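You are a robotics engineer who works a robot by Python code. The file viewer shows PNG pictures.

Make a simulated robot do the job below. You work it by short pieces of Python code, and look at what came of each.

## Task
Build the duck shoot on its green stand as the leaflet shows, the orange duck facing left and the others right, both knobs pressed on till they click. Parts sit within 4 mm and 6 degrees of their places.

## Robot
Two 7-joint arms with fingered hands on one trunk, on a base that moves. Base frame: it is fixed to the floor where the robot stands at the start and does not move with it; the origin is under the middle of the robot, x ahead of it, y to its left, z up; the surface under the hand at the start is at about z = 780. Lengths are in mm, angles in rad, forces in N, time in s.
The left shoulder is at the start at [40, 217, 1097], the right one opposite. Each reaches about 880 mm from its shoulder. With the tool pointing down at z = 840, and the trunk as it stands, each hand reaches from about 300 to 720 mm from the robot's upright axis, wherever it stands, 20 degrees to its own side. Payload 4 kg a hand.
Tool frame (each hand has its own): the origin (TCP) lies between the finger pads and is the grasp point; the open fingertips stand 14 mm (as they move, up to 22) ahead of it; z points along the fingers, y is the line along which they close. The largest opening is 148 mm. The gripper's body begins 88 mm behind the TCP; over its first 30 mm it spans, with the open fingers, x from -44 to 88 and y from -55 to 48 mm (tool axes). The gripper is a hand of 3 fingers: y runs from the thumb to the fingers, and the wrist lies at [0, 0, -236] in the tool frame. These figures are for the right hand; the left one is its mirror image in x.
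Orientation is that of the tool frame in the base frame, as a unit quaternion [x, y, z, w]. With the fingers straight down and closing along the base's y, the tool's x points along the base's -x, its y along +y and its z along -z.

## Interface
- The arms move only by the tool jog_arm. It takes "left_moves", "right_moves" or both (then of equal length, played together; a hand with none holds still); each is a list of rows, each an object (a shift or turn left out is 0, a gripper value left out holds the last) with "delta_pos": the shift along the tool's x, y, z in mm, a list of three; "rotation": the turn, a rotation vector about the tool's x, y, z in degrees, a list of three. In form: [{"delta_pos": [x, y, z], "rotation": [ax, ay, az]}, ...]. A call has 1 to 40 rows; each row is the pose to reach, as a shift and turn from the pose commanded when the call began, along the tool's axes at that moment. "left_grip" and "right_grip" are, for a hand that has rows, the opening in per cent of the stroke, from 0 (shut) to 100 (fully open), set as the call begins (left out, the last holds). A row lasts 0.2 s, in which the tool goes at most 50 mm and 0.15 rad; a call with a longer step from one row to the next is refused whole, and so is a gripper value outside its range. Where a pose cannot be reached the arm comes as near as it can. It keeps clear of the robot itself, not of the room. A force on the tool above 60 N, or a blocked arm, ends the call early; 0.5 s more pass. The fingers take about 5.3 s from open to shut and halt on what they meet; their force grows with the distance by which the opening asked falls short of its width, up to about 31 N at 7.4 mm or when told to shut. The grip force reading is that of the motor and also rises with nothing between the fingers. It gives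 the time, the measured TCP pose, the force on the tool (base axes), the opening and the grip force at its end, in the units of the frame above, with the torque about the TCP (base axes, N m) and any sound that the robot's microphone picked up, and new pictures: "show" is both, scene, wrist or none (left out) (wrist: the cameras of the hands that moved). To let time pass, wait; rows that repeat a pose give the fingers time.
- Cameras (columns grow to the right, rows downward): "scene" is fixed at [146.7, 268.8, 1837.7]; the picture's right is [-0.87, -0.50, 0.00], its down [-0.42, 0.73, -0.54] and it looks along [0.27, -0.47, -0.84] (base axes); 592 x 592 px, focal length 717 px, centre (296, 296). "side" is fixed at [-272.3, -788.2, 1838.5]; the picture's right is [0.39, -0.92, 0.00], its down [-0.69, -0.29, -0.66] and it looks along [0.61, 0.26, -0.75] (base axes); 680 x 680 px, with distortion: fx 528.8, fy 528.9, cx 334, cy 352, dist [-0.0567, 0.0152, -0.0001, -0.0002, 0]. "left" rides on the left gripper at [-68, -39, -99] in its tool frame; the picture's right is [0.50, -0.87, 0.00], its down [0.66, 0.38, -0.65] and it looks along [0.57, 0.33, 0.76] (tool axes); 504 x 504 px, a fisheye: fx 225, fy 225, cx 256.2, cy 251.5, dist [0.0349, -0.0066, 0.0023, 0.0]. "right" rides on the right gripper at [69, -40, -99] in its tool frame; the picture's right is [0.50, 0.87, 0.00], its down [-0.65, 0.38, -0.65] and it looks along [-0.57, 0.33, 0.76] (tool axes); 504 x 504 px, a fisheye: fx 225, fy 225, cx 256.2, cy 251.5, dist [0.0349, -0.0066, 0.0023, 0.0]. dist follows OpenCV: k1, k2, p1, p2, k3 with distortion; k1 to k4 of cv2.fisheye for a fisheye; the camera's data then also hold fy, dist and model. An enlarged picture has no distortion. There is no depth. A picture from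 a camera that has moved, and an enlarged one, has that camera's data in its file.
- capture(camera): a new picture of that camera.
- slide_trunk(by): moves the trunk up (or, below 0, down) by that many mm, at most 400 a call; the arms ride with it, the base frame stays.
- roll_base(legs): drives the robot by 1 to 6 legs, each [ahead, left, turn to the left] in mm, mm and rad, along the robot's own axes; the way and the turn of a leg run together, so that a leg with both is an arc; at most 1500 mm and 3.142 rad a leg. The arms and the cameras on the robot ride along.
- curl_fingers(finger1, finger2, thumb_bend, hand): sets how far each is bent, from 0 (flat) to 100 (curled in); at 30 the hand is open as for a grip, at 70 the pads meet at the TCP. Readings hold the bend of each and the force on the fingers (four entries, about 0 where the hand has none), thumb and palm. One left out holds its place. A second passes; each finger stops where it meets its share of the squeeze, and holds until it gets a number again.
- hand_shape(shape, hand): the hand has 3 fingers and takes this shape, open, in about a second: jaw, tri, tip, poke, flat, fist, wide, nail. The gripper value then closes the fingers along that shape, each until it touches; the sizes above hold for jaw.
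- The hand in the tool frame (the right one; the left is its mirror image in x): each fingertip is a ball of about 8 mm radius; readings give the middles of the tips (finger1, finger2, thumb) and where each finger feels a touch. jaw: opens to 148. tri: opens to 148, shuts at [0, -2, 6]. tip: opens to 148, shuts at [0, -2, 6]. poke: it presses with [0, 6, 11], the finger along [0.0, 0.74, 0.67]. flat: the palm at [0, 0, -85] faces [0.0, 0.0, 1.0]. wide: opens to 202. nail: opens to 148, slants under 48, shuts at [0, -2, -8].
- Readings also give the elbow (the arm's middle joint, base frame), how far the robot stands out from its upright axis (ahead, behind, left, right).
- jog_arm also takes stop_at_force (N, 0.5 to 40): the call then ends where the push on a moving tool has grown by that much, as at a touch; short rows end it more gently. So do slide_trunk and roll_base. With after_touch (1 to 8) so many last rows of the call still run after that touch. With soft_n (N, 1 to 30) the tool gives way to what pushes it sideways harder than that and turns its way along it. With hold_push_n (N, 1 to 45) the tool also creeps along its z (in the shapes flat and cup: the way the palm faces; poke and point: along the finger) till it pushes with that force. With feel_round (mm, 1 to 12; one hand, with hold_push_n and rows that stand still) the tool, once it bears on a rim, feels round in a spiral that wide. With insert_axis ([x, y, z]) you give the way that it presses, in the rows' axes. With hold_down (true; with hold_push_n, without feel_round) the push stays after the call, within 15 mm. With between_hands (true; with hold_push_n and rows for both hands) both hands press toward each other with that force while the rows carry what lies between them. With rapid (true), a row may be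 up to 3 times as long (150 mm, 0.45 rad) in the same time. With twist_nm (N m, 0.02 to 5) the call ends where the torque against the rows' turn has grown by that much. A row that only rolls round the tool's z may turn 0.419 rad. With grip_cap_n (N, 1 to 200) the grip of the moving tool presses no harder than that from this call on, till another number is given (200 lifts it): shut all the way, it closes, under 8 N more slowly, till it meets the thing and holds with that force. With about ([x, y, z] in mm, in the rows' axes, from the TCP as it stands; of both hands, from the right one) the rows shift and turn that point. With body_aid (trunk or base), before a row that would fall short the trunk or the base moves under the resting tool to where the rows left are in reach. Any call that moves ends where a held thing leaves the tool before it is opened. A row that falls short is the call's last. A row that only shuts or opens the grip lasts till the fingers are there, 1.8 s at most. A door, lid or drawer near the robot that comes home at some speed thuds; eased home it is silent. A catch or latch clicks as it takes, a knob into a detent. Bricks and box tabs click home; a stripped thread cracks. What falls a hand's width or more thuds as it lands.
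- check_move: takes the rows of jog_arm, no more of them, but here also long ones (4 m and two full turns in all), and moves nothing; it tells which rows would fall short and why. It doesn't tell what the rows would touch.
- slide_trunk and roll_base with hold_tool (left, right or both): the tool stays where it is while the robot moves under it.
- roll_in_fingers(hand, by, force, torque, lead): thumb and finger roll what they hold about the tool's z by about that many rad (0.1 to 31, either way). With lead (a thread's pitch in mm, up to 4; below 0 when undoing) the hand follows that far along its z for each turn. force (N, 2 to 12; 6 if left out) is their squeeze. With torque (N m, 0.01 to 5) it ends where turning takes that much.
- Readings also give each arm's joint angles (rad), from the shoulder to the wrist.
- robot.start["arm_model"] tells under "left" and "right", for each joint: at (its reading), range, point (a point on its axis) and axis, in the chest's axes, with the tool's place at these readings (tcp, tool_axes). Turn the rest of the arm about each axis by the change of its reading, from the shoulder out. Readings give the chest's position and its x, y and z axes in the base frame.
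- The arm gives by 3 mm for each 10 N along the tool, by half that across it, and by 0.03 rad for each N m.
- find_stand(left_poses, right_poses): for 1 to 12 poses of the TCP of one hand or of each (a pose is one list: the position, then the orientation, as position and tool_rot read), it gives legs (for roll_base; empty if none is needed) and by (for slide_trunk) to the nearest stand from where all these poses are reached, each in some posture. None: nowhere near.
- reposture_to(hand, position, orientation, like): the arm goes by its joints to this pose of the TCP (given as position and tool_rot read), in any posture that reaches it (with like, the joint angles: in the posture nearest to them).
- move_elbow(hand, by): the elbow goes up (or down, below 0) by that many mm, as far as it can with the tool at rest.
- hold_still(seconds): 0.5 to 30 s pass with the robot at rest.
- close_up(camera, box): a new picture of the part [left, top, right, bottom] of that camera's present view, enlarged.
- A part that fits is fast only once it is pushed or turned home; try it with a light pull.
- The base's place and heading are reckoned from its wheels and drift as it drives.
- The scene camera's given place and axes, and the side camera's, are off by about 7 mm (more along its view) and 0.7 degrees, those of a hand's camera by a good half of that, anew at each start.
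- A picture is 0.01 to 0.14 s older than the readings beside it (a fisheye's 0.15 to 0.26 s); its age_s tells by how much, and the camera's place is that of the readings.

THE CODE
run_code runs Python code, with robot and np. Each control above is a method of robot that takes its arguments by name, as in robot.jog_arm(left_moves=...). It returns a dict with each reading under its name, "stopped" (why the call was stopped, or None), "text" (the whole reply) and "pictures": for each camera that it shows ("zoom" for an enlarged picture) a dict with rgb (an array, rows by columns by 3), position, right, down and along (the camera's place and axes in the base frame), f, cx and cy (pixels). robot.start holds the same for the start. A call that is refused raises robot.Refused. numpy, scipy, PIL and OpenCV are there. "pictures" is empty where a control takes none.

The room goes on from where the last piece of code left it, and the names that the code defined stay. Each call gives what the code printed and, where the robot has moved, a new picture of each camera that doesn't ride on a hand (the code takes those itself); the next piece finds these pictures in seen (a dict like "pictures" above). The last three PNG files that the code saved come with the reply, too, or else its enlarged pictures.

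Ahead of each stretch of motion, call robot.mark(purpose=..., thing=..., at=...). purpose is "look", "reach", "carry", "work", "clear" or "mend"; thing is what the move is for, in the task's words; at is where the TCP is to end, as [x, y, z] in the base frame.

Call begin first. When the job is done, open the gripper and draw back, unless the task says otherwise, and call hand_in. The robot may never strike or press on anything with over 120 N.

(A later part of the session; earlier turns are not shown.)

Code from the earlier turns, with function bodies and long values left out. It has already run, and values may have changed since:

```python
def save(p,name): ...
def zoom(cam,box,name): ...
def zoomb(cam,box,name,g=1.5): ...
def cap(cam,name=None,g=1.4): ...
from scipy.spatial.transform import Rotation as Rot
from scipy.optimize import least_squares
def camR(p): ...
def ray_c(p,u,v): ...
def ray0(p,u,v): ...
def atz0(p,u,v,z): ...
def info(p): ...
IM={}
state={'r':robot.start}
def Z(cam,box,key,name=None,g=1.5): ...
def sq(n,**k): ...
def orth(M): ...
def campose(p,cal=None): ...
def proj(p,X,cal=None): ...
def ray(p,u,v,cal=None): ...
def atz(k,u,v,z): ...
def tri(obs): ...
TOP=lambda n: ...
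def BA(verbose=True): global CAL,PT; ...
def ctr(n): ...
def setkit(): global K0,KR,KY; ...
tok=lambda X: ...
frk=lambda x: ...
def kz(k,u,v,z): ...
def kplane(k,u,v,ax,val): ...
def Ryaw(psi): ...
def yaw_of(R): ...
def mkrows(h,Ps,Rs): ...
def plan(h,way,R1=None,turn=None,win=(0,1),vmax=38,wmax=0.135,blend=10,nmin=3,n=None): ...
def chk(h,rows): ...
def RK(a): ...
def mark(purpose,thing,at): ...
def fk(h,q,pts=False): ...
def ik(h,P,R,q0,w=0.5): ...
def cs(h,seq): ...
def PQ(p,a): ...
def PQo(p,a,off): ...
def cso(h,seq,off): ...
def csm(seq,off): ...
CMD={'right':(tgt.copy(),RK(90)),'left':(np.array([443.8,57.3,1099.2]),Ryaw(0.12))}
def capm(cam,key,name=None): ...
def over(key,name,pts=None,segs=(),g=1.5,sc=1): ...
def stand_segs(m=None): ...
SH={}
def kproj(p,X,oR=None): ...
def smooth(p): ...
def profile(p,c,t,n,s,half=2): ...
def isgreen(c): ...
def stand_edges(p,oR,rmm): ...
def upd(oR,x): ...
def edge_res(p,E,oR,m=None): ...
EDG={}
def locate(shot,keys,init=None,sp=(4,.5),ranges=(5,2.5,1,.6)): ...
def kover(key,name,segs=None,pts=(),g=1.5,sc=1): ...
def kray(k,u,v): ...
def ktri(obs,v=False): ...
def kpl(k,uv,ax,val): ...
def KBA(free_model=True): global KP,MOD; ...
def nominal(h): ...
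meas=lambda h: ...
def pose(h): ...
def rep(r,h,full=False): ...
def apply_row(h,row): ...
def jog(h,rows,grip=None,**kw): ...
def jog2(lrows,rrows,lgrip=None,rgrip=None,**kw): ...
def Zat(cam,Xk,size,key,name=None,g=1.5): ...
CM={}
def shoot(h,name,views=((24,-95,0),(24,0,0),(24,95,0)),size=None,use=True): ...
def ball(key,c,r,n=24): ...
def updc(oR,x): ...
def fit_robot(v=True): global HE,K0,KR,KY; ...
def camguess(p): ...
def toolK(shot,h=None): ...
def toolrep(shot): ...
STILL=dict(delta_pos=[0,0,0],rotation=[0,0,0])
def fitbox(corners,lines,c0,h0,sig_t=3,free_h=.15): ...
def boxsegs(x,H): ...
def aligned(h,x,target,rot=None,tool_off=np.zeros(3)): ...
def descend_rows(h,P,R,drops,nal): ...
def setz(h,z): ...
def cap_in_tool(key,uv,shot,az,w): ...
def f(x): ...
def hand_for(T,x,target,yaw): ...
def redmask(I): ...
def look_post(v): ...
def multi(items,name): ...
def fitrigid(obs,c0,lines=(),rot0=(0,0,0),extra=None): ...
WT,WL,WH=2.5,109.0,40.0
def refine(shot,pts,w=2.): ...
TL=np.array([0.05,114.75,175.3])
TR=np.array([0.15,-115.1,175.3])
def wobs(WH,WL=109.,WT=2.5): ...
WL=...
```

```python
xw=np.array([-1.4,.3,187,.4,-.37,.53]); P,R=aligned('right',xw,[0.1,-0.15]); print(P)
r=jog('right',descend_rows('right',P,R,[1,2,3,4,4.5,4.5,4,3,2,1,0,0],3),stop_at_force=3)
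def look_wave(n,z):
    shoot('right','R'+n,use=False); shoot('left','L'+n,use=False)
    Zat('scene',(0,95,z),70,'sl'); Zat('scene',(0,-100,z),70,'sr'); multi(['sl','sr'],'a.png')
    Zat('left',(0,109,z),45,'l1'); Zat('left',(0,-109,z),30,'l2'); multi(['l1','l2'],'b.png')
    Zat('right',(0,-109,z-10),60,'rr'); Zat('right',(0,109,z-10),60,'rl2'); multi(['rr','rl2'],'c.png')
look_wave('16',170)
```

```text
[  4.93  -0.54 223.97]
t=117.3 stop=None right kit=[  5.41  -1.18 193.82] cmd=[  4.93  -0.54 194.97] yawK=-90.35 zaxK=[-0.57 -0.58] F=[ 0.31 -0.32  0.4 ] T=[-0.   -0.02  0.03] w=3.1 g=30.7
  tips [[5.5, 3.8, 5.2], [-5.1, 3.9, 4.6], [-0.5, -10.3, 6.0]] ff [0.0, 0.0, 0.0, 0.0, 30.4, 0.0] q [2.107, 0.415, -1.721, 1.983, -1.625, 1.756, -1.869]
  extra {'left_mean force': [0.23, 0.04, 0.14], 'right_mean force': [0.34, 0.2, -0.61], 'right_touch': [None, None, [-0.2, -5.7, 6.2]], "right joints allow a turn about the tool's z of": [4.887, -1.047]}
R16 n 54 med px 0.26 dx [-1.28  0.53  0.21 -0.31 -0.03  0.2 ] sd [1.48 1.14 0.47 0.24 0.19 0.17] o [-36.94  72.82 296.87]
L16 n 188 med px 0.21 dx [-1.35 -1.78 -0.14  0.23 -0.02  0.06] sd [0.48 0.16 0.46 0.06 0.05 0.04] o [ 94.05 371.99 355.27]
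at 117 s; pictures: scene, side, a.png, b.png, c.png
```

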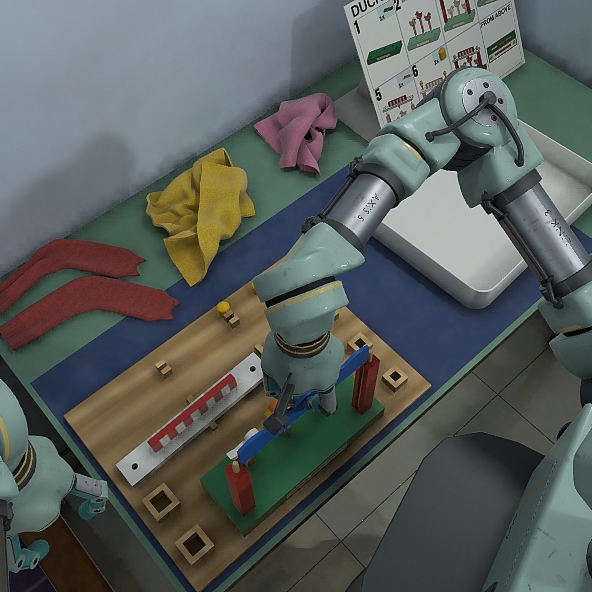

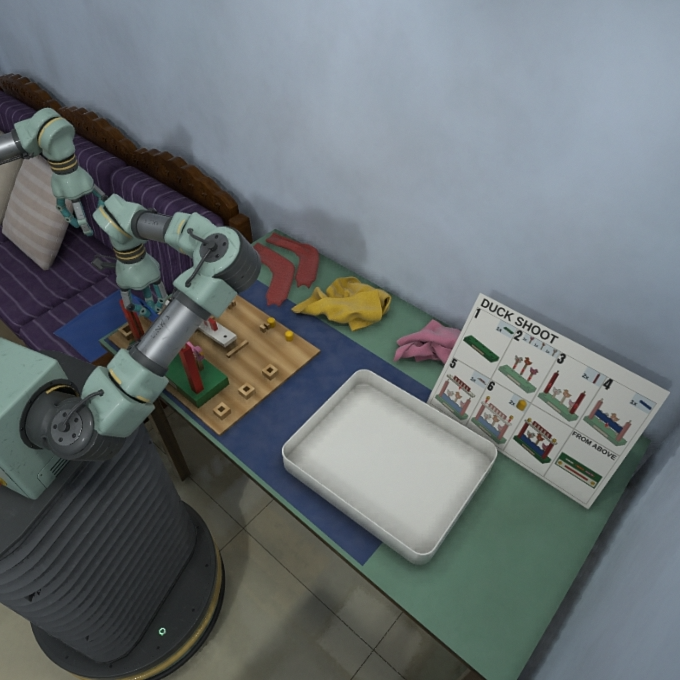

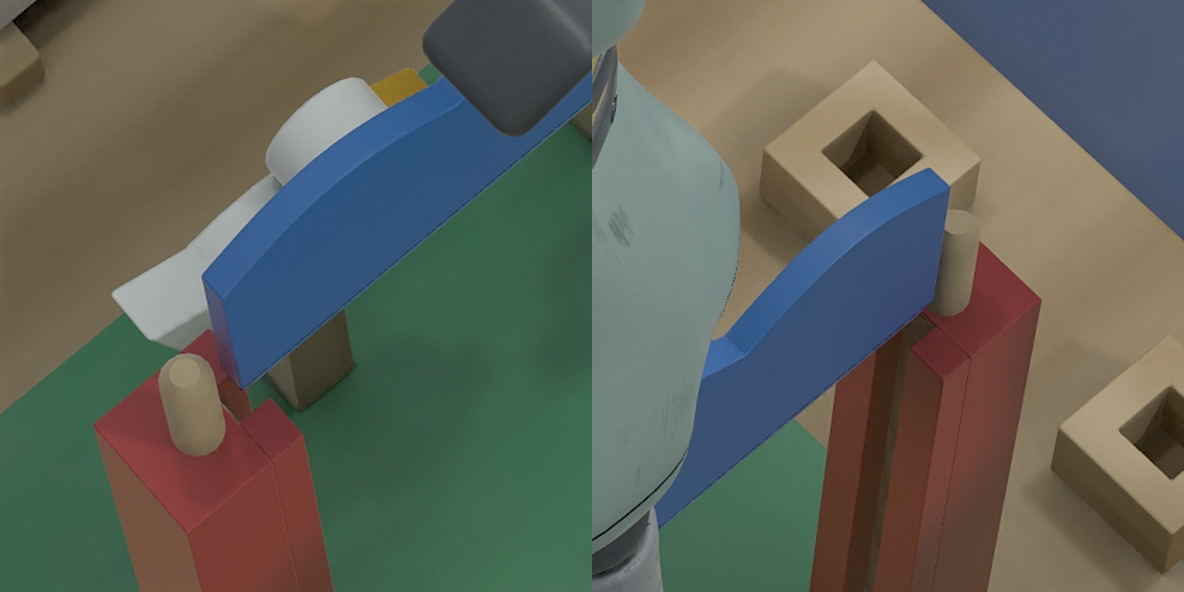

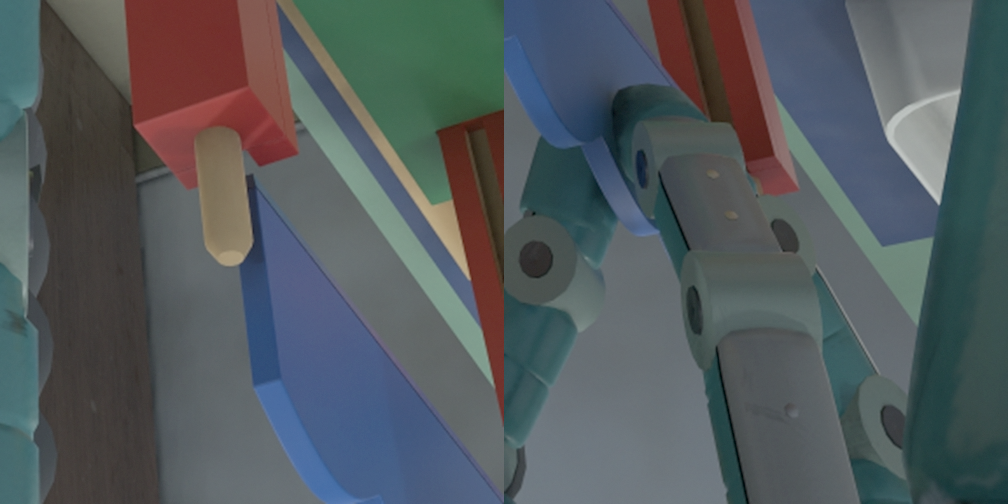

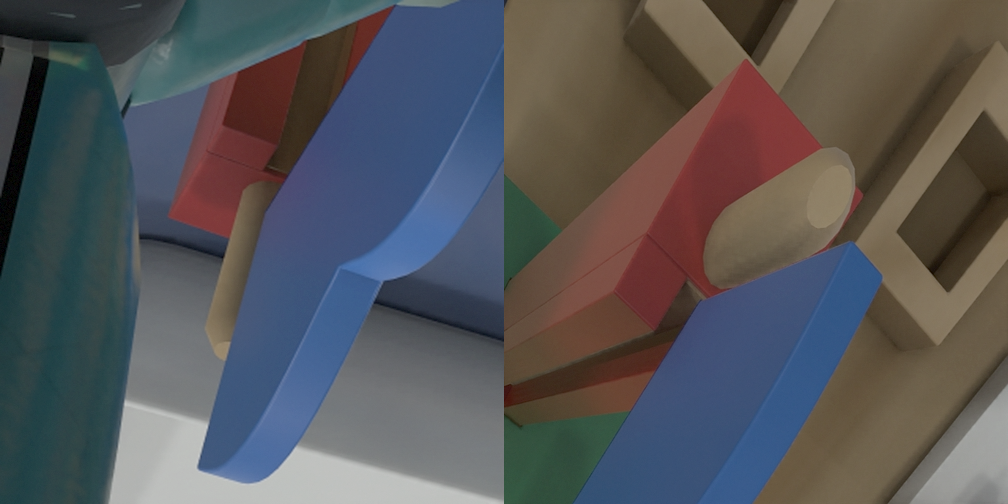

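```python
refine('L16',[('l1',TL,(230,258)),('l1',(-11.2,125.75,150.9),(136,124)),('l1',(10.7,125.85,150.9),(248,88))],w=1)
refine('R16',[('rl2',(-11.2,125.75,150.9),(242,57)),('rl2',(-10.85,103.9,150.9),(108,290)),('rl2',TL,(323,196)),('rr',TR,(222,350)),('rr',(-11,-126,150.9),(168,216))],w=1); toolrep('R16')
WH=37
xw=fitrigid([('sl',(-WT,WL,0),(241,390)),('sl',(WT,WL,0),(220,366)),('sl',(-WT,WL,WH),(222,298)),('sl',(WT,WL,WH),(202,275)),('sr',(-WT,-WL,0),(339,304)),('sr',(-WT,-WL,WH),(358,187)),('sr',(WT,-WL,WH),(336,167)),('l1',(WT,WL,0),(256,191)),('l1',(-WT,WL,WH),(253,387)),('l1',(WT,WL,WH),(281,380)),('rr',(-WT,-WL,0),(265,212)),('rr',(-WT,-WL,WH),(198,467)),('rl2',(-WT,WL,0),(199,300)),('rl2',(-WT,WL,WH),(345,241)),('rl2',(WT,WL,WH),(378,275))],[0,0,158])
```

```text
L16 [ 1.36  0.24 -0.38 -0.12 -0.13 -0.11] [ 3.96  0.82 -1.2   0.64  1.62 -2.33]
R16 [ 0.93 -2.62  1.    0.48  0.11 -0.06] [-3.93 -0.93  0.33 -0.19 -0.41  0.55 10.05  1.54 -0.64 -0.75]
R16 tool seen at [  4.51  -1.69 194.94] minus cmd [-0.43 -1.15 -0.03] rot err [0.08 0.18 0.09] minus meas [-0.9  -0.5   1.12]
origin [  1.08  -1.83 156.78] rot [ 0.36 -0.01  0.15] sd [0.06 0.03 0.06 0.03 0.12 0.02] res [-0.06 -1.   -0.69 -1.64  0.33 -0.13 -2.03 -2.44  3.32 -6.38  2.71 -2.35  1.79 -3.55  1.49 -4.55  2.35  0.92  2.97 -0.1   0.73 -3.45 -0.61 -3.   -4.57 -3.04
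 -0.54 -4.86  0.38 -0.12]
at 117 s; pictures: none, as the robot has not moved
```

```python
for z in(157,158,159):
    A=kpl('sl',(241,390),2,z);B=kpl('sl',(220,366),2,z);C=kpl('sr',(339,304),2,z); print(z,A,B,C,'| top',kpl('sl',(222,298),2,z+37),kpl('sr',(358,187),2,z+37))
print('post L',[kpl('sl',p,2,150.9) for p in[(95,427),(189,533),(304,435),(271,398),(240,424),(274,461)]],kpl('sl',(185,372),2,175.3))
print('post R',[kpl('sr',p,2,150.9) for p in[(449,301),(351,380),(318,348),(343,327),(377,360)]],kpl('sr',(365,222),2,175.3))
Zat('side',(0,20,165),40,'d1','b.png'); Zat('right',(0,-109,160),30,'rr2','a.png'); Zat('right',(0,109,155),30,'rl3','c.png');
```

```text
157 [ -1.68 107.47 157.  ] [  3.19 107.48 157.  ] [  -1.89 -109.56  157.  ] | top [ -1.54 107.19 194.  ] [  -1.46 -110.37  194.  ]
158 [ -2.   107.64 158.  ] [  2.86 107.64 158.  ] [  -2.21 -109.14  158.  ] | top [ -1.88 107.37 195.  ] [  -1.8  -109.93  195.  ]
159 [ -2.33 107.81 159.  ] [  2.53 107.81 159.  ] [  -2.54 -108.72  159.  ] | top [ -2.22 107.54 196.  ] [  -2.14 -109.49  196.  ]
post L [array([ 10.23, 125.99, 150.9 ]), array([-11.31, 125.64, 150.9 ]), array([-11.13, 103.86, 150.9 ]), array([ -3.57, 103.92, 150.9 ]), array([ -3.59, 109.81, 150.9 ]), array([-11.23, 109.62, 150.9 ])] [ -0.22 114.84 175.3 ]
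post R [array([ -11.23, -125.58,  150.9 ]), array([ -10.83, -104.03,  150.9 ]), array([  -3.29, -104.11,  150.9 ]), array([  -3.27, -109.7 ,  150.9 ]), array([ -11.06, -109.59,  150.9 ])] [  -0.26 -115.03  175.3 ]
at 117 s; pictures: b.png, a.png, c.png
```

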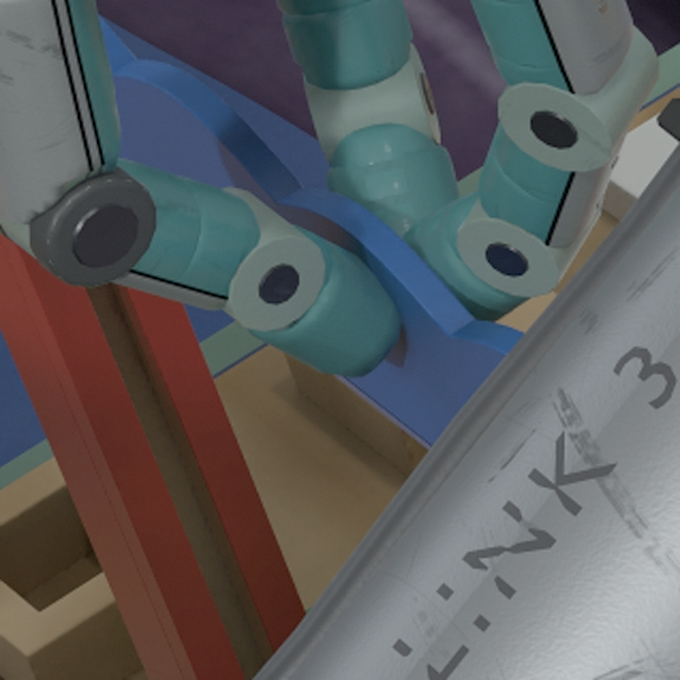

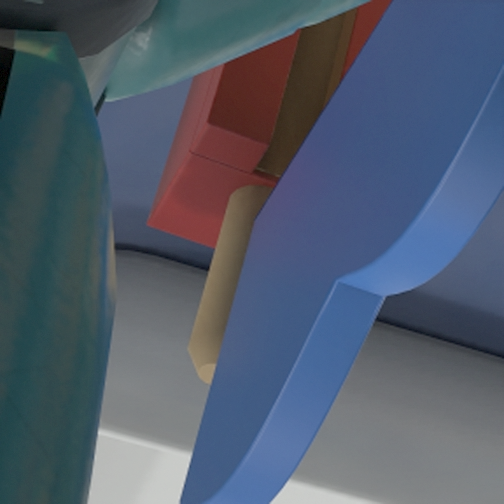

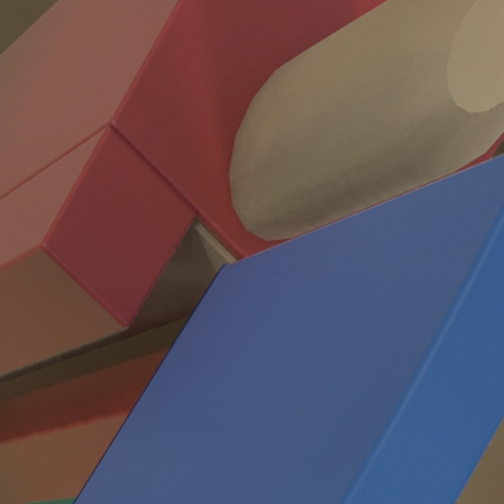

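```python
zt=150.9
refine('R16',[('rl3',(-11.13,103.86,zt),(42,246)),('rl3',(-3.57,103.92,zt),(127,328)),('rl3',(-3.59,109.81,zt),(196,216)),('rl3',(-11.23,109.7,zt),(111,123)),('rl2',(-11.31,125.64,zt),(242,57)),('rl2',(-.22,114.84,175.3),(323,196)),('rr2',(-11.1,-125.7,zt),(147,224)),('rr2',(-10.9,-104.03,zt),(205,122)),('rr2',(-3.29,-104.11,zt),(270,147)),('rr2',(-3.27,-109.7,zt),(255,170)),('rr2',(-11.0,-109.6,zt),(189,150))],w=1); toolrep('R16')
print('L bottom front',ktri([('sl',(241,390)),('rl3',(224,265))],True),'L top front',ktri([('sl',(222,298)),('rl2',(345,241))],True))
print('R bottom front',ktri([('sr',(339,304)),('rr2',(256,219))],True),'R top front',ktri([('sr',(358,187)),('rr',(198,467))],True))
```

```text
R16 [-0.91  0.11 -0.46 -0.11  0.12  0.07] [-0.41 -0.47 -0.33 -1.81 -0.2  -3.62 -3.09  3.26 -1.31  2.2   3.37  1.4   1.09  0.13  3.3   0.27  0.05 -2.38 -1.24  1.56  2.79 -0.61]
R16 tool seen at [  3.95  -1.61 194.64] minus cmd [-0.99 -1.07 -0.33] rot err [0.05 0.01 0.12] minus meas [-1.46 -0.42  0.82]
  miss [0.02 0.02]
  miss [0.21 0.21]
L bottom front [ -1.68 107.46 156.96] L top front [ -1.75 107.2  193.98]
  miss [0.21 0.21]
  miss [0.14 0.14]
R bottom front [  -1.84 -109.38  157.54] R top front [  -1.5  -110.49  193.67]
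at 117 s; pictures: none, as the robot has not moved
```

```python
print('f2 mid',cap_in_tool('d1',(552,128),'R16',150,9.5),'f2 distal',cap_in_tool('d1',(506,258),'R16',150,8.7))
for uv in[(499,108),(530,84),(606,150),(580,171),(585,95)]: print(cap_in_tool('d1',uv,'R16',150,9.0))
print('thumb',cap_in_tool('d1',(278,284),'R16',270,-8.7),cap_in_tool('d1',(105,234),'R16',270,-12))
Z('right',[280,160,420,300],'f2','a.png')['shot']='R16'
Zat('side',(46,50,80),60,'dk','b.png'); Zat('scene',(46,-60,80),70,'sk','c.png')
print('white eye',kpl('pl_d',(596,408),0,40),'target',kpl('pl_d',(583,438),0,40),'beak',kpl('pl_d',(631,439),0,42.5))
```

```text
f2 mid (np.float64(41.04241719415323), np.float64(-40.41127297471087)) f2 distal (np.float64(25.416636647282132), np.float64(-10.603718304682957))
(np.float64(33.04967373146101), np.float64(-42.418986418310396))
(np.float64(39.480876527916585), np.float64(-48.305297771775486))
(np.float64(48.378038262505356), np.float64(-36.983255496118545))
(np.float64(42.940934573443876), np.float64(-31.79168593645636))
(np.float64(47.8917115713852), np.float64(-47.70687945313375))
thumb (np.float64(21.947781824705316), np.float64(-13.348786244799385)) (np.float64(44.52600953391078), np.float64(-41.413561506525184))
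white eye [40.   54.18 80.59] target [40.   70.68 56.45] beak [42.5  43.53 72.59]
at 117 s; pictures: a.png, b.png, c.png
```

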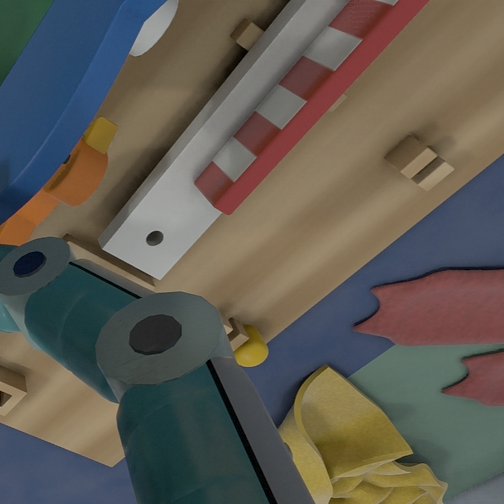

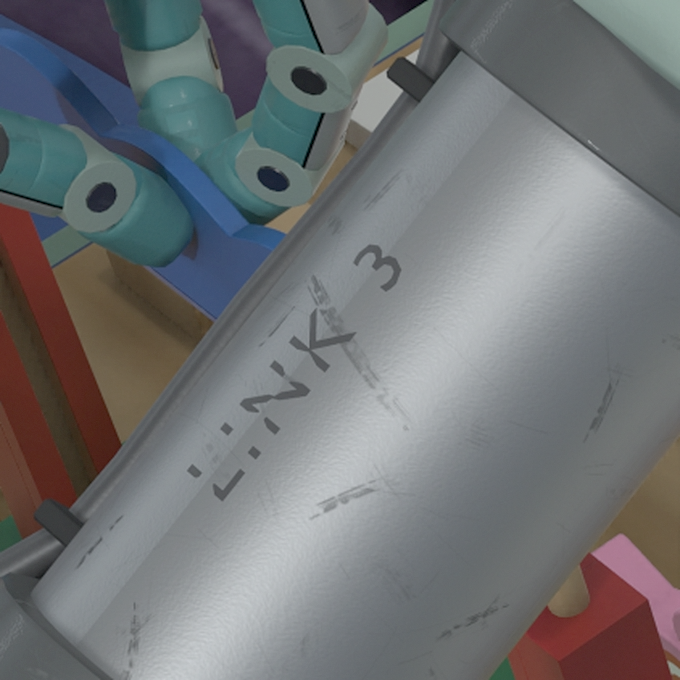

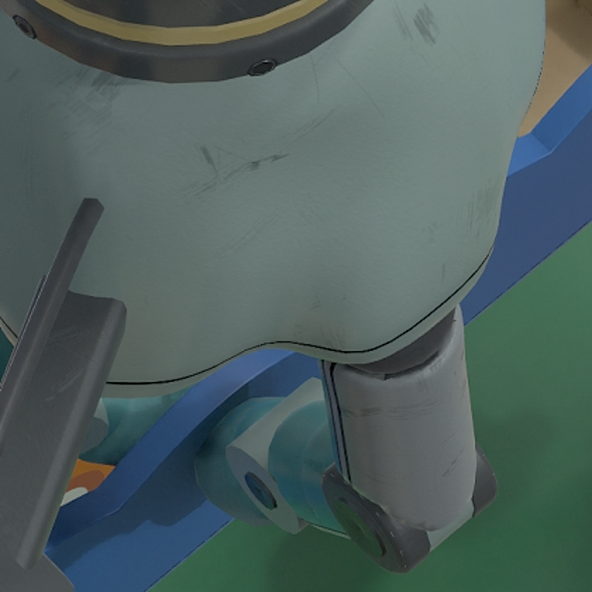

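```python
xw=np.array([.7,-1.2,157.2,.05,0,.05]); P,R=aligned('right',xw,[-0.1,0.0]); print(P)
drops=[.3,.5,.8,1,1.2,1.2,1.5,2,3,4]+[15]*8+[4,3,2]+[1.2]*12; print(sum(drops))
mark('carry','blue wave',frk(P-[0,0,152]))
r=jog('right',descend_rows('right',P,R,drops,3),stop_at_force=4)
Zat('scene',(10,0,60),190,'a','a.png'); Zat('side',(10,40,50),90,'b','b.png'); Zat('right',(0,100,20),130,'c','c.png');
```

```text
[  4.13   0.69 194.97]
158.9
t=127.3 stop=stopped in row 31 (right hand): the force on the tool changed by as much as was asked; the commanded pose now lies on the row's line, as far along as the tool got right kit=[ 2.38 -0.57 42.42] cmd=[ 4.13  0.69 36.07] yawK=-90.35 zaxK=[-0.66 -0.51] F=[-0.05  1.14  0.9 ] T=[0.03 0.04 0.01] w=3.4 g=31.1
  tips [[5.5, 3.8, 5.2], [-5.1, 3.9, 4.6], [-0.4, -10.0, 4.9]] ff [0.0, 0.0, 0.0, 0.1, 31.2, 0.0] q [1.822, 0.393, -1.871, 2.101, -1.904, 1.529, -1.618]
  extra {'right_touch': [None, None, [-0.5, -5.8, 5.4]], "right joints allow a turn about the tool's z of": [5.236, -1.396], 'stopped in row 31 (right hand)': "the force on the tool changed by as much as was asked; the commanded pose now lies on the row's line, as far along as the tool got"}
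at 127 s; pictures: scene, side, a.png, b.png, c.png
```

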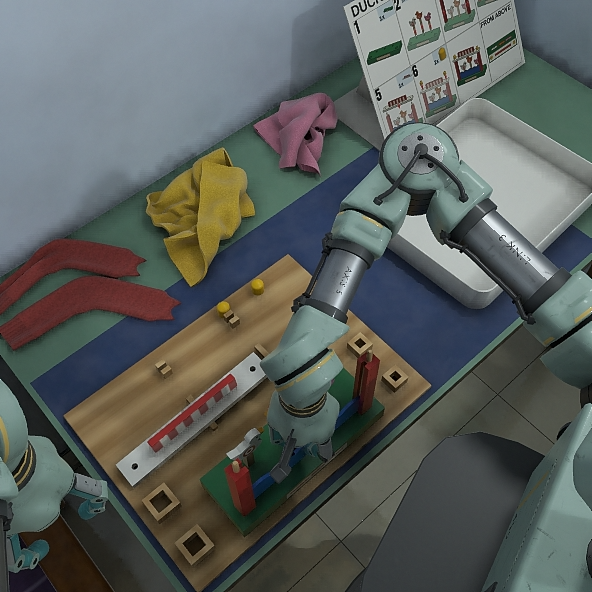

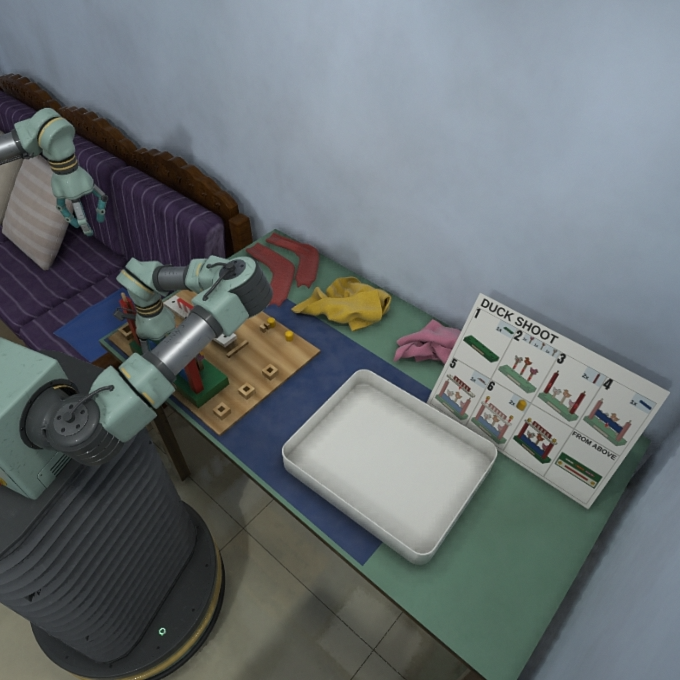

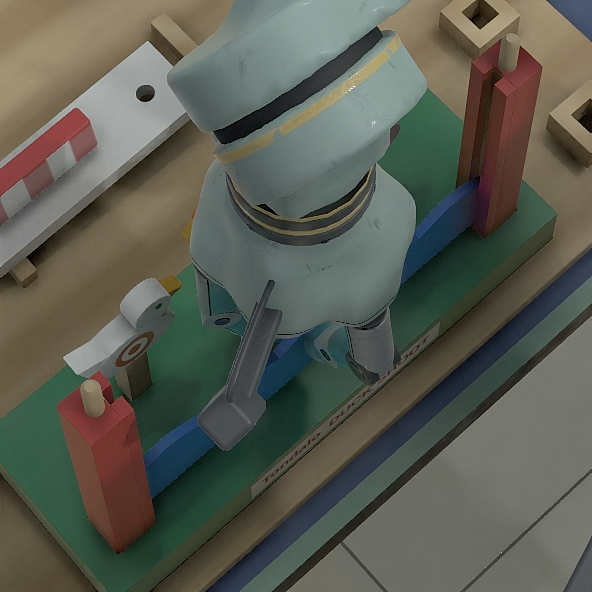

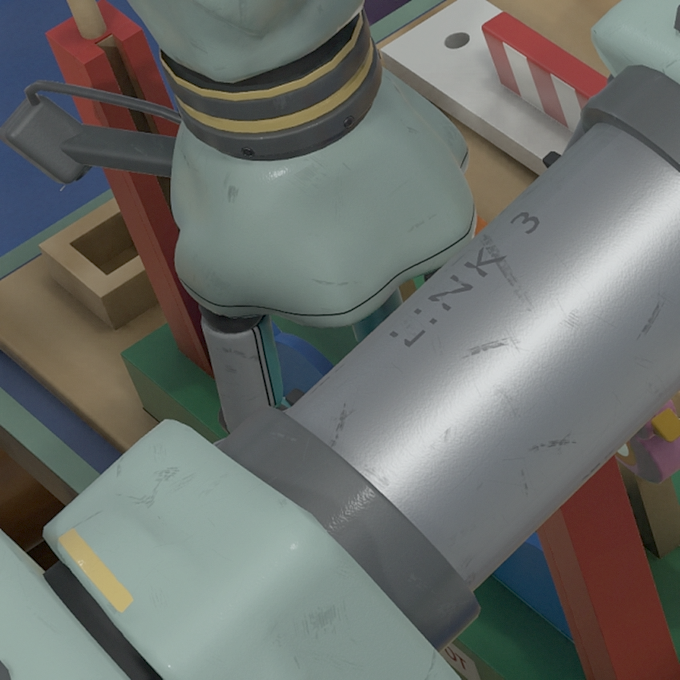

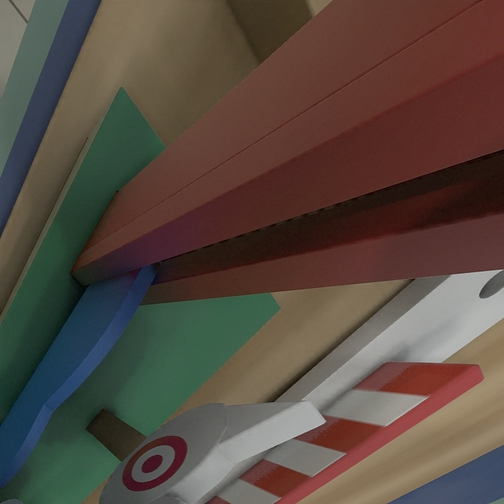

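```python
RF={}
for n,o in dict(bl=[('s5',(46,159)),('d4',(383,5))],fl=[('s5',(145,286)),('d4',(318,51))],br=[('s8',(476,39)),('d2',(103,186)),('roof_r',(178,222))],fr=[('s8',(574,139)),('d2',(25,243)),('roof_r',(13,133))],frb=[('s8',(573,156)),('d2',(30,262))],hR=[('s8',(472,128)),('d2',(33,194)),('roof_r',(129,102))],hL=[('a',(0,0)),('d4',(378,44))][1:]+[('l3',(195,98))],aLf=[('s5',(259,53)),('d4',(398,33))],aLb=[('s5',(233,20)),('d4',(415,20))],aLfb=[('s5',(281,86)),('d4',(411,81))],aRf=[('s8',(377,178)),('d4',(613,175))],aRb=[('s8',(355,153)),('d4',(632,161))],aRfb=[('s8',(389,217)),('d4',(624,220))]).items():
    RF[n]=ktri(o,True); print(n,RF[n])
print('hole dia',np.linalg.norm(kpl('s8',(455,129),2,-.6)-kpl('s8',(489,127),2,-.6)))
Zat('left',(160,100,0),110,'a','a.png'); Zat('scene',(160,140,0),110,'b','b.png');
```

```text
miss [0.86 0.86]
bl [178.8  218.19 -16.21]
  miss [0.55 0.55]
fl [137.96 217.84 -19.2 ]
  miss [0.36 0.42 0.11]
br [182.05 -51.18   0.06]
  miss [0.85 0.84 0.11]
fr [137.81 -51.52   0.12]
  miss [0.53 0.53]
frb [138.57 -51.2  -12.4 ]
  miss [0.06 0.13 0.19]
hR [159.95 -31.45  -0.74]
  miss [0.38 0.38]
hL [159.16 197.98 -16.74]
  miss [0.42 0.42]
aLf [154.19 164.41  14.16]
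  miss [0.12 0.12]
aLb [164.65 164.4   15.46]
  miss [1.07 1.07]
aLfb [154.05 163.01 -14.38]
  miss [0.21 0.21]
aRf [154.52   6.09  25.77]
  miss [0.6 0.6]
aRb [165.04   5.89  26.33]
  miss [0.15 0.15]
aRfb [153.96   4.72  -1.33]
hole dia 9.994033638397777
at 127 s; pictures: a.png, b.png
```

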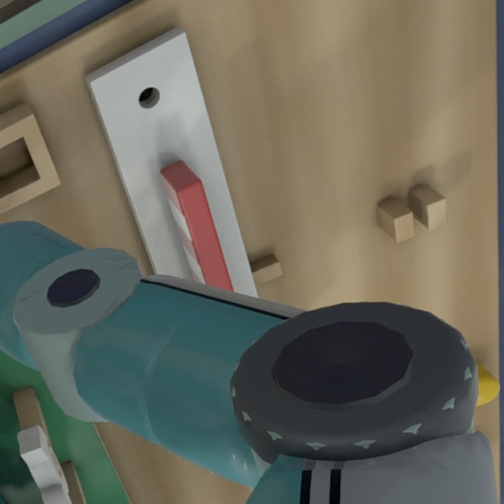

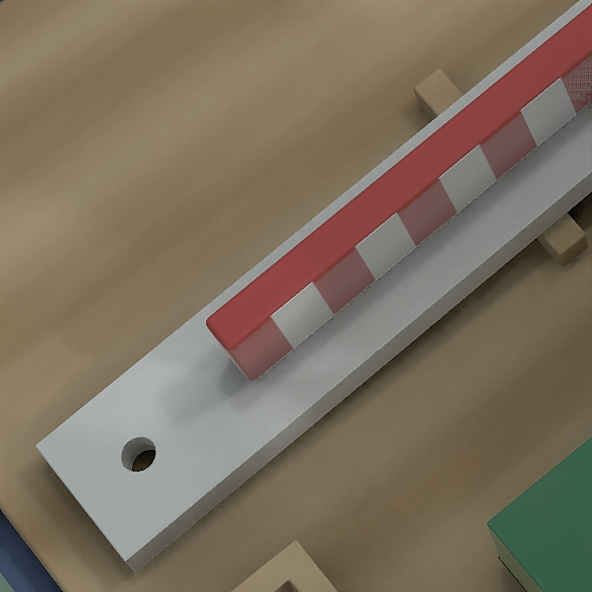

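```python
IM['roof_sL']=IM['b']
CMD['right']=(frk((3.3,0.0,42.6)),CMD['right'][1]); a=tok(CMD['right'][0])
mark('clear','blue wave',frk(a+[0,0,105])); r=jog('right',[STILL],12)
if r['right_gripper_width']>13:
    r=jog('right',plan('right',[frk(a+[-1,0,105])],vmax=20))
Zat('scene',(10,0,60),190,'a','a.png');
```

```text
t=128.4 stop=None right kit=[ 2.28 -0.6  42.22] cmd=[ 3.3 -0.  42.6] yawK=-90.35 zaxK=[-0.57 -0.58] F=[-0.03 -0.22 -0.4 ] T=[-0.01 -0.   -0.01] w=18.4 g=0.1
  tips [[13.0, 7.7, 5.3], [-13.9, 7.7, 6.6], [0.0, -17.2, 5.7]] ff [0.1, 0.0, 0.0, 0.1, 0.0, 0.0] q [1.822, 0.393, -1.871, 2.103, -1.906, 1.529, -1.616]
  extra {'left_mean force': [-0.01, 0.24, -0.05], 'right_mean force': [0.0, 0.0, 0.87], "right joints allow a turn about the tool's z of": [5.236, -1.396]}
t=130.6 stop=None right kit=[  1.57   0.64 146.92] cmd=[  2.3   0.  147.6] yawK=-90.35 zaxK=[-0.57 -0.58] F=[-0.2  -1.01  0.  ] T=[ 0.02  0.02 -0.01] w=18.2 g=0.1
  tips [[13.5, 8.1, 5.1], [-13.7, 9.0, 6.7], [0.0, -17.2, 5.7]] ff [0.0, 0.0, 0.1, 0.0, 0.0, 0.0] q [2.018, 0.408, -1.754, 2.047, -1.702, 1.674, -1.766]
  extra {"right joints allow a turn about the tool's z of": [4.887, -1.222]}
at 131 s; pictures: scene, side, a.png
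```

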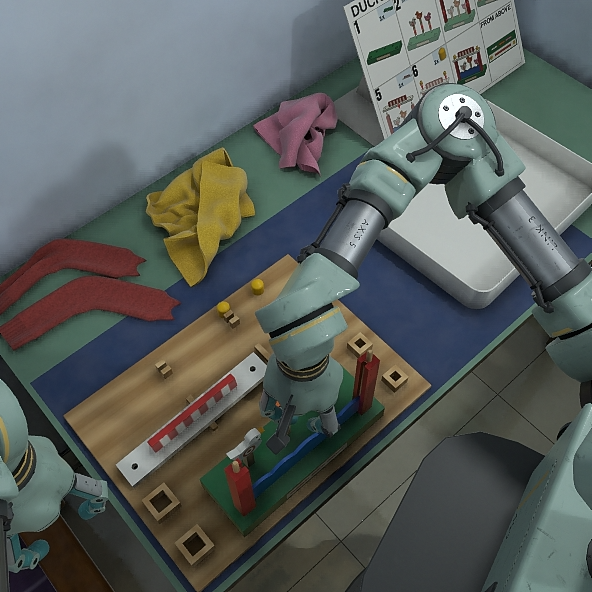

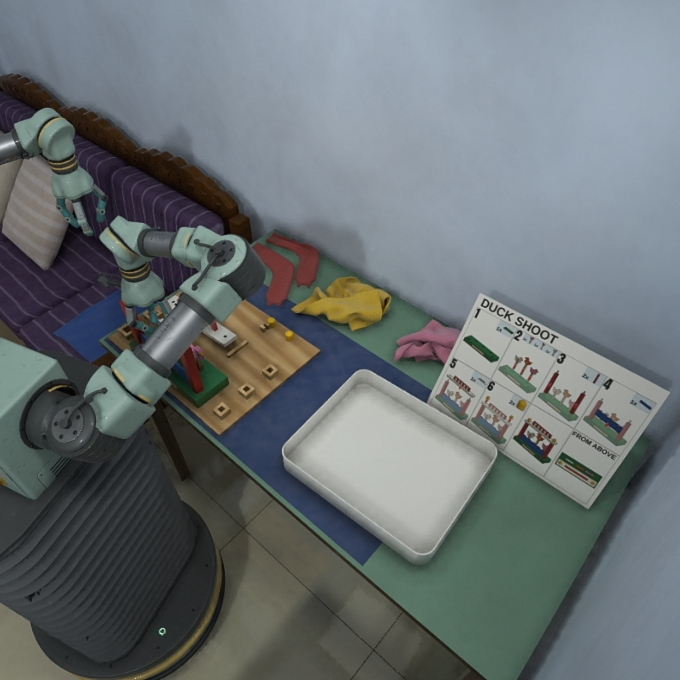

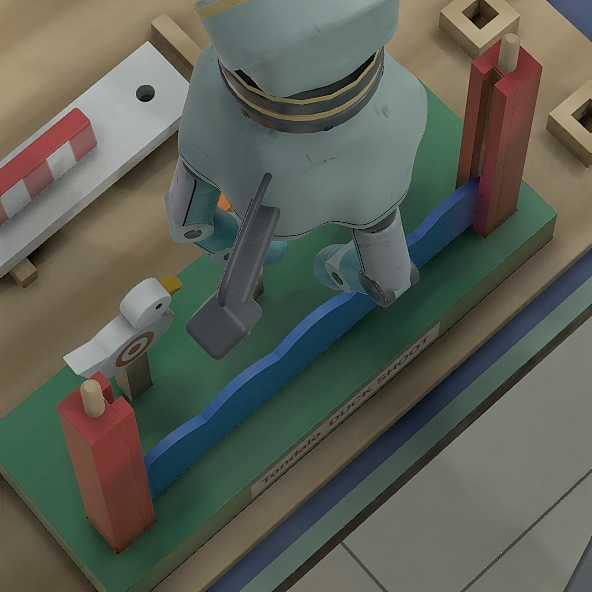

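```python
xr=np.array([159.55,83.3,-8.75,-4.0,0,.2]); Qr=Rot.from_rotvec(np.radians(xr[3:])).as_matrix()
g=xr[:3]+Qr@[4.1,0,23]+[.6,0,0]; Rg=KR@Qr@KR.T@RK(270); print(g)
rows=plan('right',[frk((90,35,158)),frk(g+Qr@[0,0,95]),frk(g)],Rg,win=(.1,.75),vmax=30,blend=12); tx=robot.check_move(right_moves=rows)['text']; print(len(rows),tx)
if 'every row' in tx:
    mark('reach','roof',frk(g)); jog('right',rows+[rows[-1]],34)
    shoot('right','R17',views=((50,95,0),(50,0,0),(50,-95,0)),size=110,use=False); toolrep('R17')
    Z('right',[170,110,340,280],'a','a.png')['shot']='R17'; Zat('scene',(160,83,10),160,'b','b.png');
```

```text
[164.25  84.92  14.19]
13 every row is in reach
right fingertips at the last pose, as now bent (base frame): [[534.0, -18.0, 827.0], [526.0, -45.0, 828.0], [506.0, -24.0, 827.0]]
t=134.0 stop=None right kit=[163.82  86.41  12.92] cmd=[164.25  84.92  14.19] yawK=-89.54 zaxK=[ 0.06 -4.01] F=[0.07 0.13 0.  ] T=[-0.01  0.02  0.02] w=50.7 g=0.1
  tips [[28.2, 16.3, 5.2], [-28.8, 17.1, 6.5], [0.0, -33.6, 5.7]] ff [0.1, 0.0, 0.0, 0.0, 0.0, 0.0] q [1.731, 0.106, -1.976, 1.215, -1.77, 1.595, -2.279]
  extra {"right joints allow a turn about the tool's z of": [5.76, -0.698]}
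R17 n 92 med px 0.24 dx [-1.45 -0.5   0.73  0.01  0.21  0.23] sd [0.16 0.08 0.19 0.04 0.05 0.06] o [120.65 163.68 111.71]
R17 tool seen at [163.52  86.2   13.91] minus cmd [-0.72  1.29 -0.28] rot err [ 0.14 -0.17  0.19] minus meas [-0.29 -0.21  0.99]
at 134 s; pictures: scene, side, a.png, b.png
```

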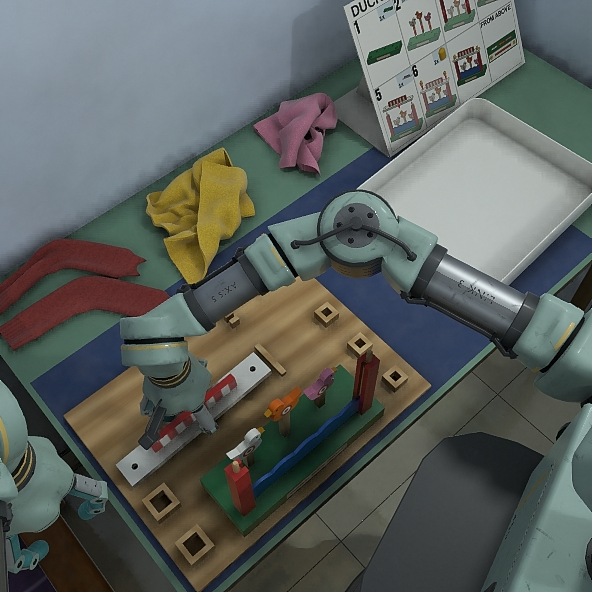

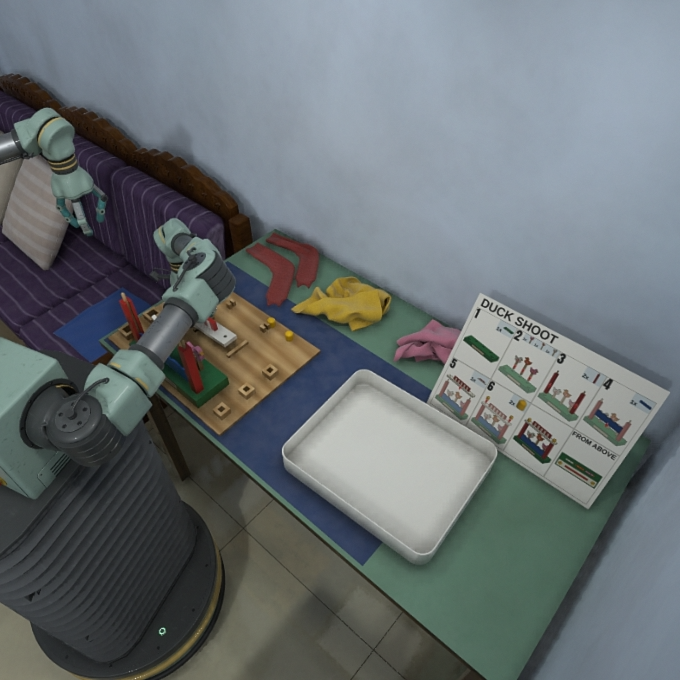

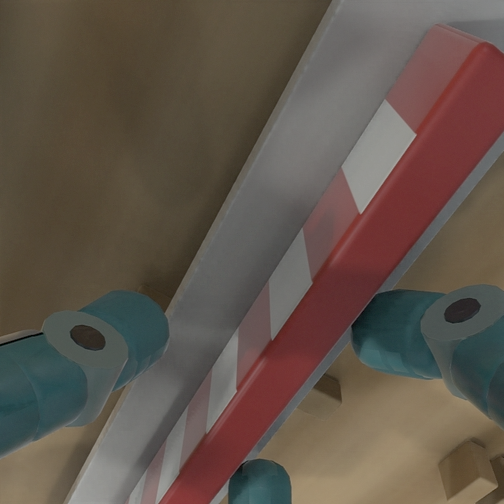

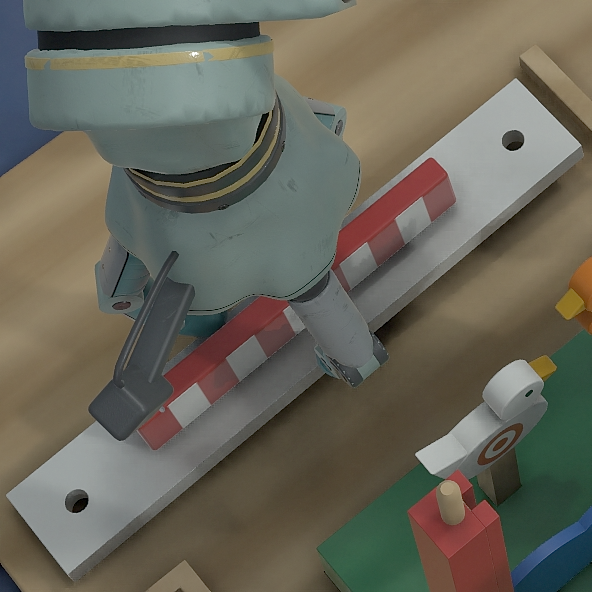

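```python
r=jog('right',[STILL],0)
a=tok(CMD['right'][0]); P=np.array([4.8,0.9,217.5])
rows=plan('right',[frk(a+[0,0,70]),frk((120,50,215)),frk(P+[12,0,22]),frk(P)],RK(269.8),win=(.08,.7),vmax=26,blend=15); tx=robot.check_move(right_moves=rows)['text']; print(len(rows),tx); print(tok(state['plan']).round().tolist())
def look_roof(n,z):
    shoot('left','L'+n,use=False)
    state['shotright']='R'+n; p=capm('right','_right'); p['t']=state['r']['clock']; SH['R'+n]=camguess(p); CM['R'+n]=('right',*pose('right'),*meas('right'))
    Zat('scene',(0,105,z-15),70,'sl'); Zat('scene',(0,-105,z-15),70,'sr'); multi(['sl','sr'],'a.png')
    Zat('side',(0,105,z-15),60,'dl'); Zat('side',(0,-105,z-15),60,'dr'); multi(['dl','dr'],'b.png')
    Zat('left',(0,115,z-10),70,'l1'); Zat('right',(0,115,z),90,'rl'); multi(['l1','rl'],'c.png')
if 'every row' in tx and 7<r['right_gripper_width']<17:
    mark('carry','roof',frk((4.8,.9,186))); jog('right',rows+[rows[-1]]*3)
    look_roof('18',195)
```

```text
t=136.6 stop=None right kit=[163.82  86.41  12.82] cmd=[164.25  84.92  14.19] yawK=-89.54 zaxK=[ 0.06 -4.01] F=[-0.2  -0.38  0.5 ] T=[-0.01 -0.   -0.03] w=16.1 g=31.2
  tips [[2.7, 8.1, 2.8], [-6.7, 6.3, 0.7], [0.7, -14.0, 4.2]] ff [0.0, 0.0, 0.0, 0.1, 28.8, 0.1] q [1.731, 0.106, -1.976, 1.215, -1.77, 1.595, -2.279]
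  extra {'left_mean force': [0.13, 0.07, 0.05], 'right_mean force': [0.08, 0.04, 0.11], 'right_touch': [None, None, [0.2, -10.4, 4.9]], "right joints allow a turn about the tool's z of": [5.76, -0.698]}
17 every row is in reach
right fingertips at the last pose, as now bent (base frame): [[354.0, -60.0, 1034.0], [350.0, -69.0, 1036.0], [332.0, -56.0, 1032.0]]
[[164.0, 85.0, 18.0], [164.0, 85.0, 31.0], [164.0, 85.0, 51.0], [163.0, 84.0, 75.0], [159.0, 81.0, 99.0], [152.0, 75.0, 122.0], [144.0, 69.0, 144.0], [136.0, 63.0, 167.0], [129.0, 57.0, 189.0], [118.0, 50.0, 210.0], [98.0, 40.0, 220.0], [76.0, 29.0, 225.0], [55.0, 19.0, 230.0], [33.0, 9.0, 235.0], [15.0, 2.0, 230.0], [7.0, 1.0, 221.0], [5.0, 1.0, 217.0]]
t=140.7 stop=None right kit=[  5.6    1.19 217.12] cmd=[  4.8   0.9 217.5] yawK=-90.03 zaxK=[-0.11 -0.35] F=[ 0.22 -0.03 -1.  ] T=[ 0.01  0.01 -0.02] w=16.1 g=31.5
  tips [[2.7, 8.1, 2.8], [-6.7, 6.3, 0.7], [0.7, -14.0, 4.2]] ff [0.0, 0.0, 0.0, 0.1, 28.5, 0.0] q [2.164, 0.41, -1.726, 1.948, -1.583, 1.77, -1.916]
  extra {'left_mean force': [-0.01, -0.1, -0.27], 'right_mean force': [0.05, 0.08, -0.98], 'right_touch': [None, None, [0.0, -10.4, 5.3]], "right joints allow a turn about the tool's z of": [4.887, -1.047]}
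L18 n 177 med px 0.17 dx [-1.04 -1.33  2.21  0.24 -0.07  0.01] sd [0.51 0.2  0.53 0.07 0.05 0.04] o [ 94.32 371.9  355.02]
at 141 s; pictures: scene, side, a.png, b.png, c.png
```

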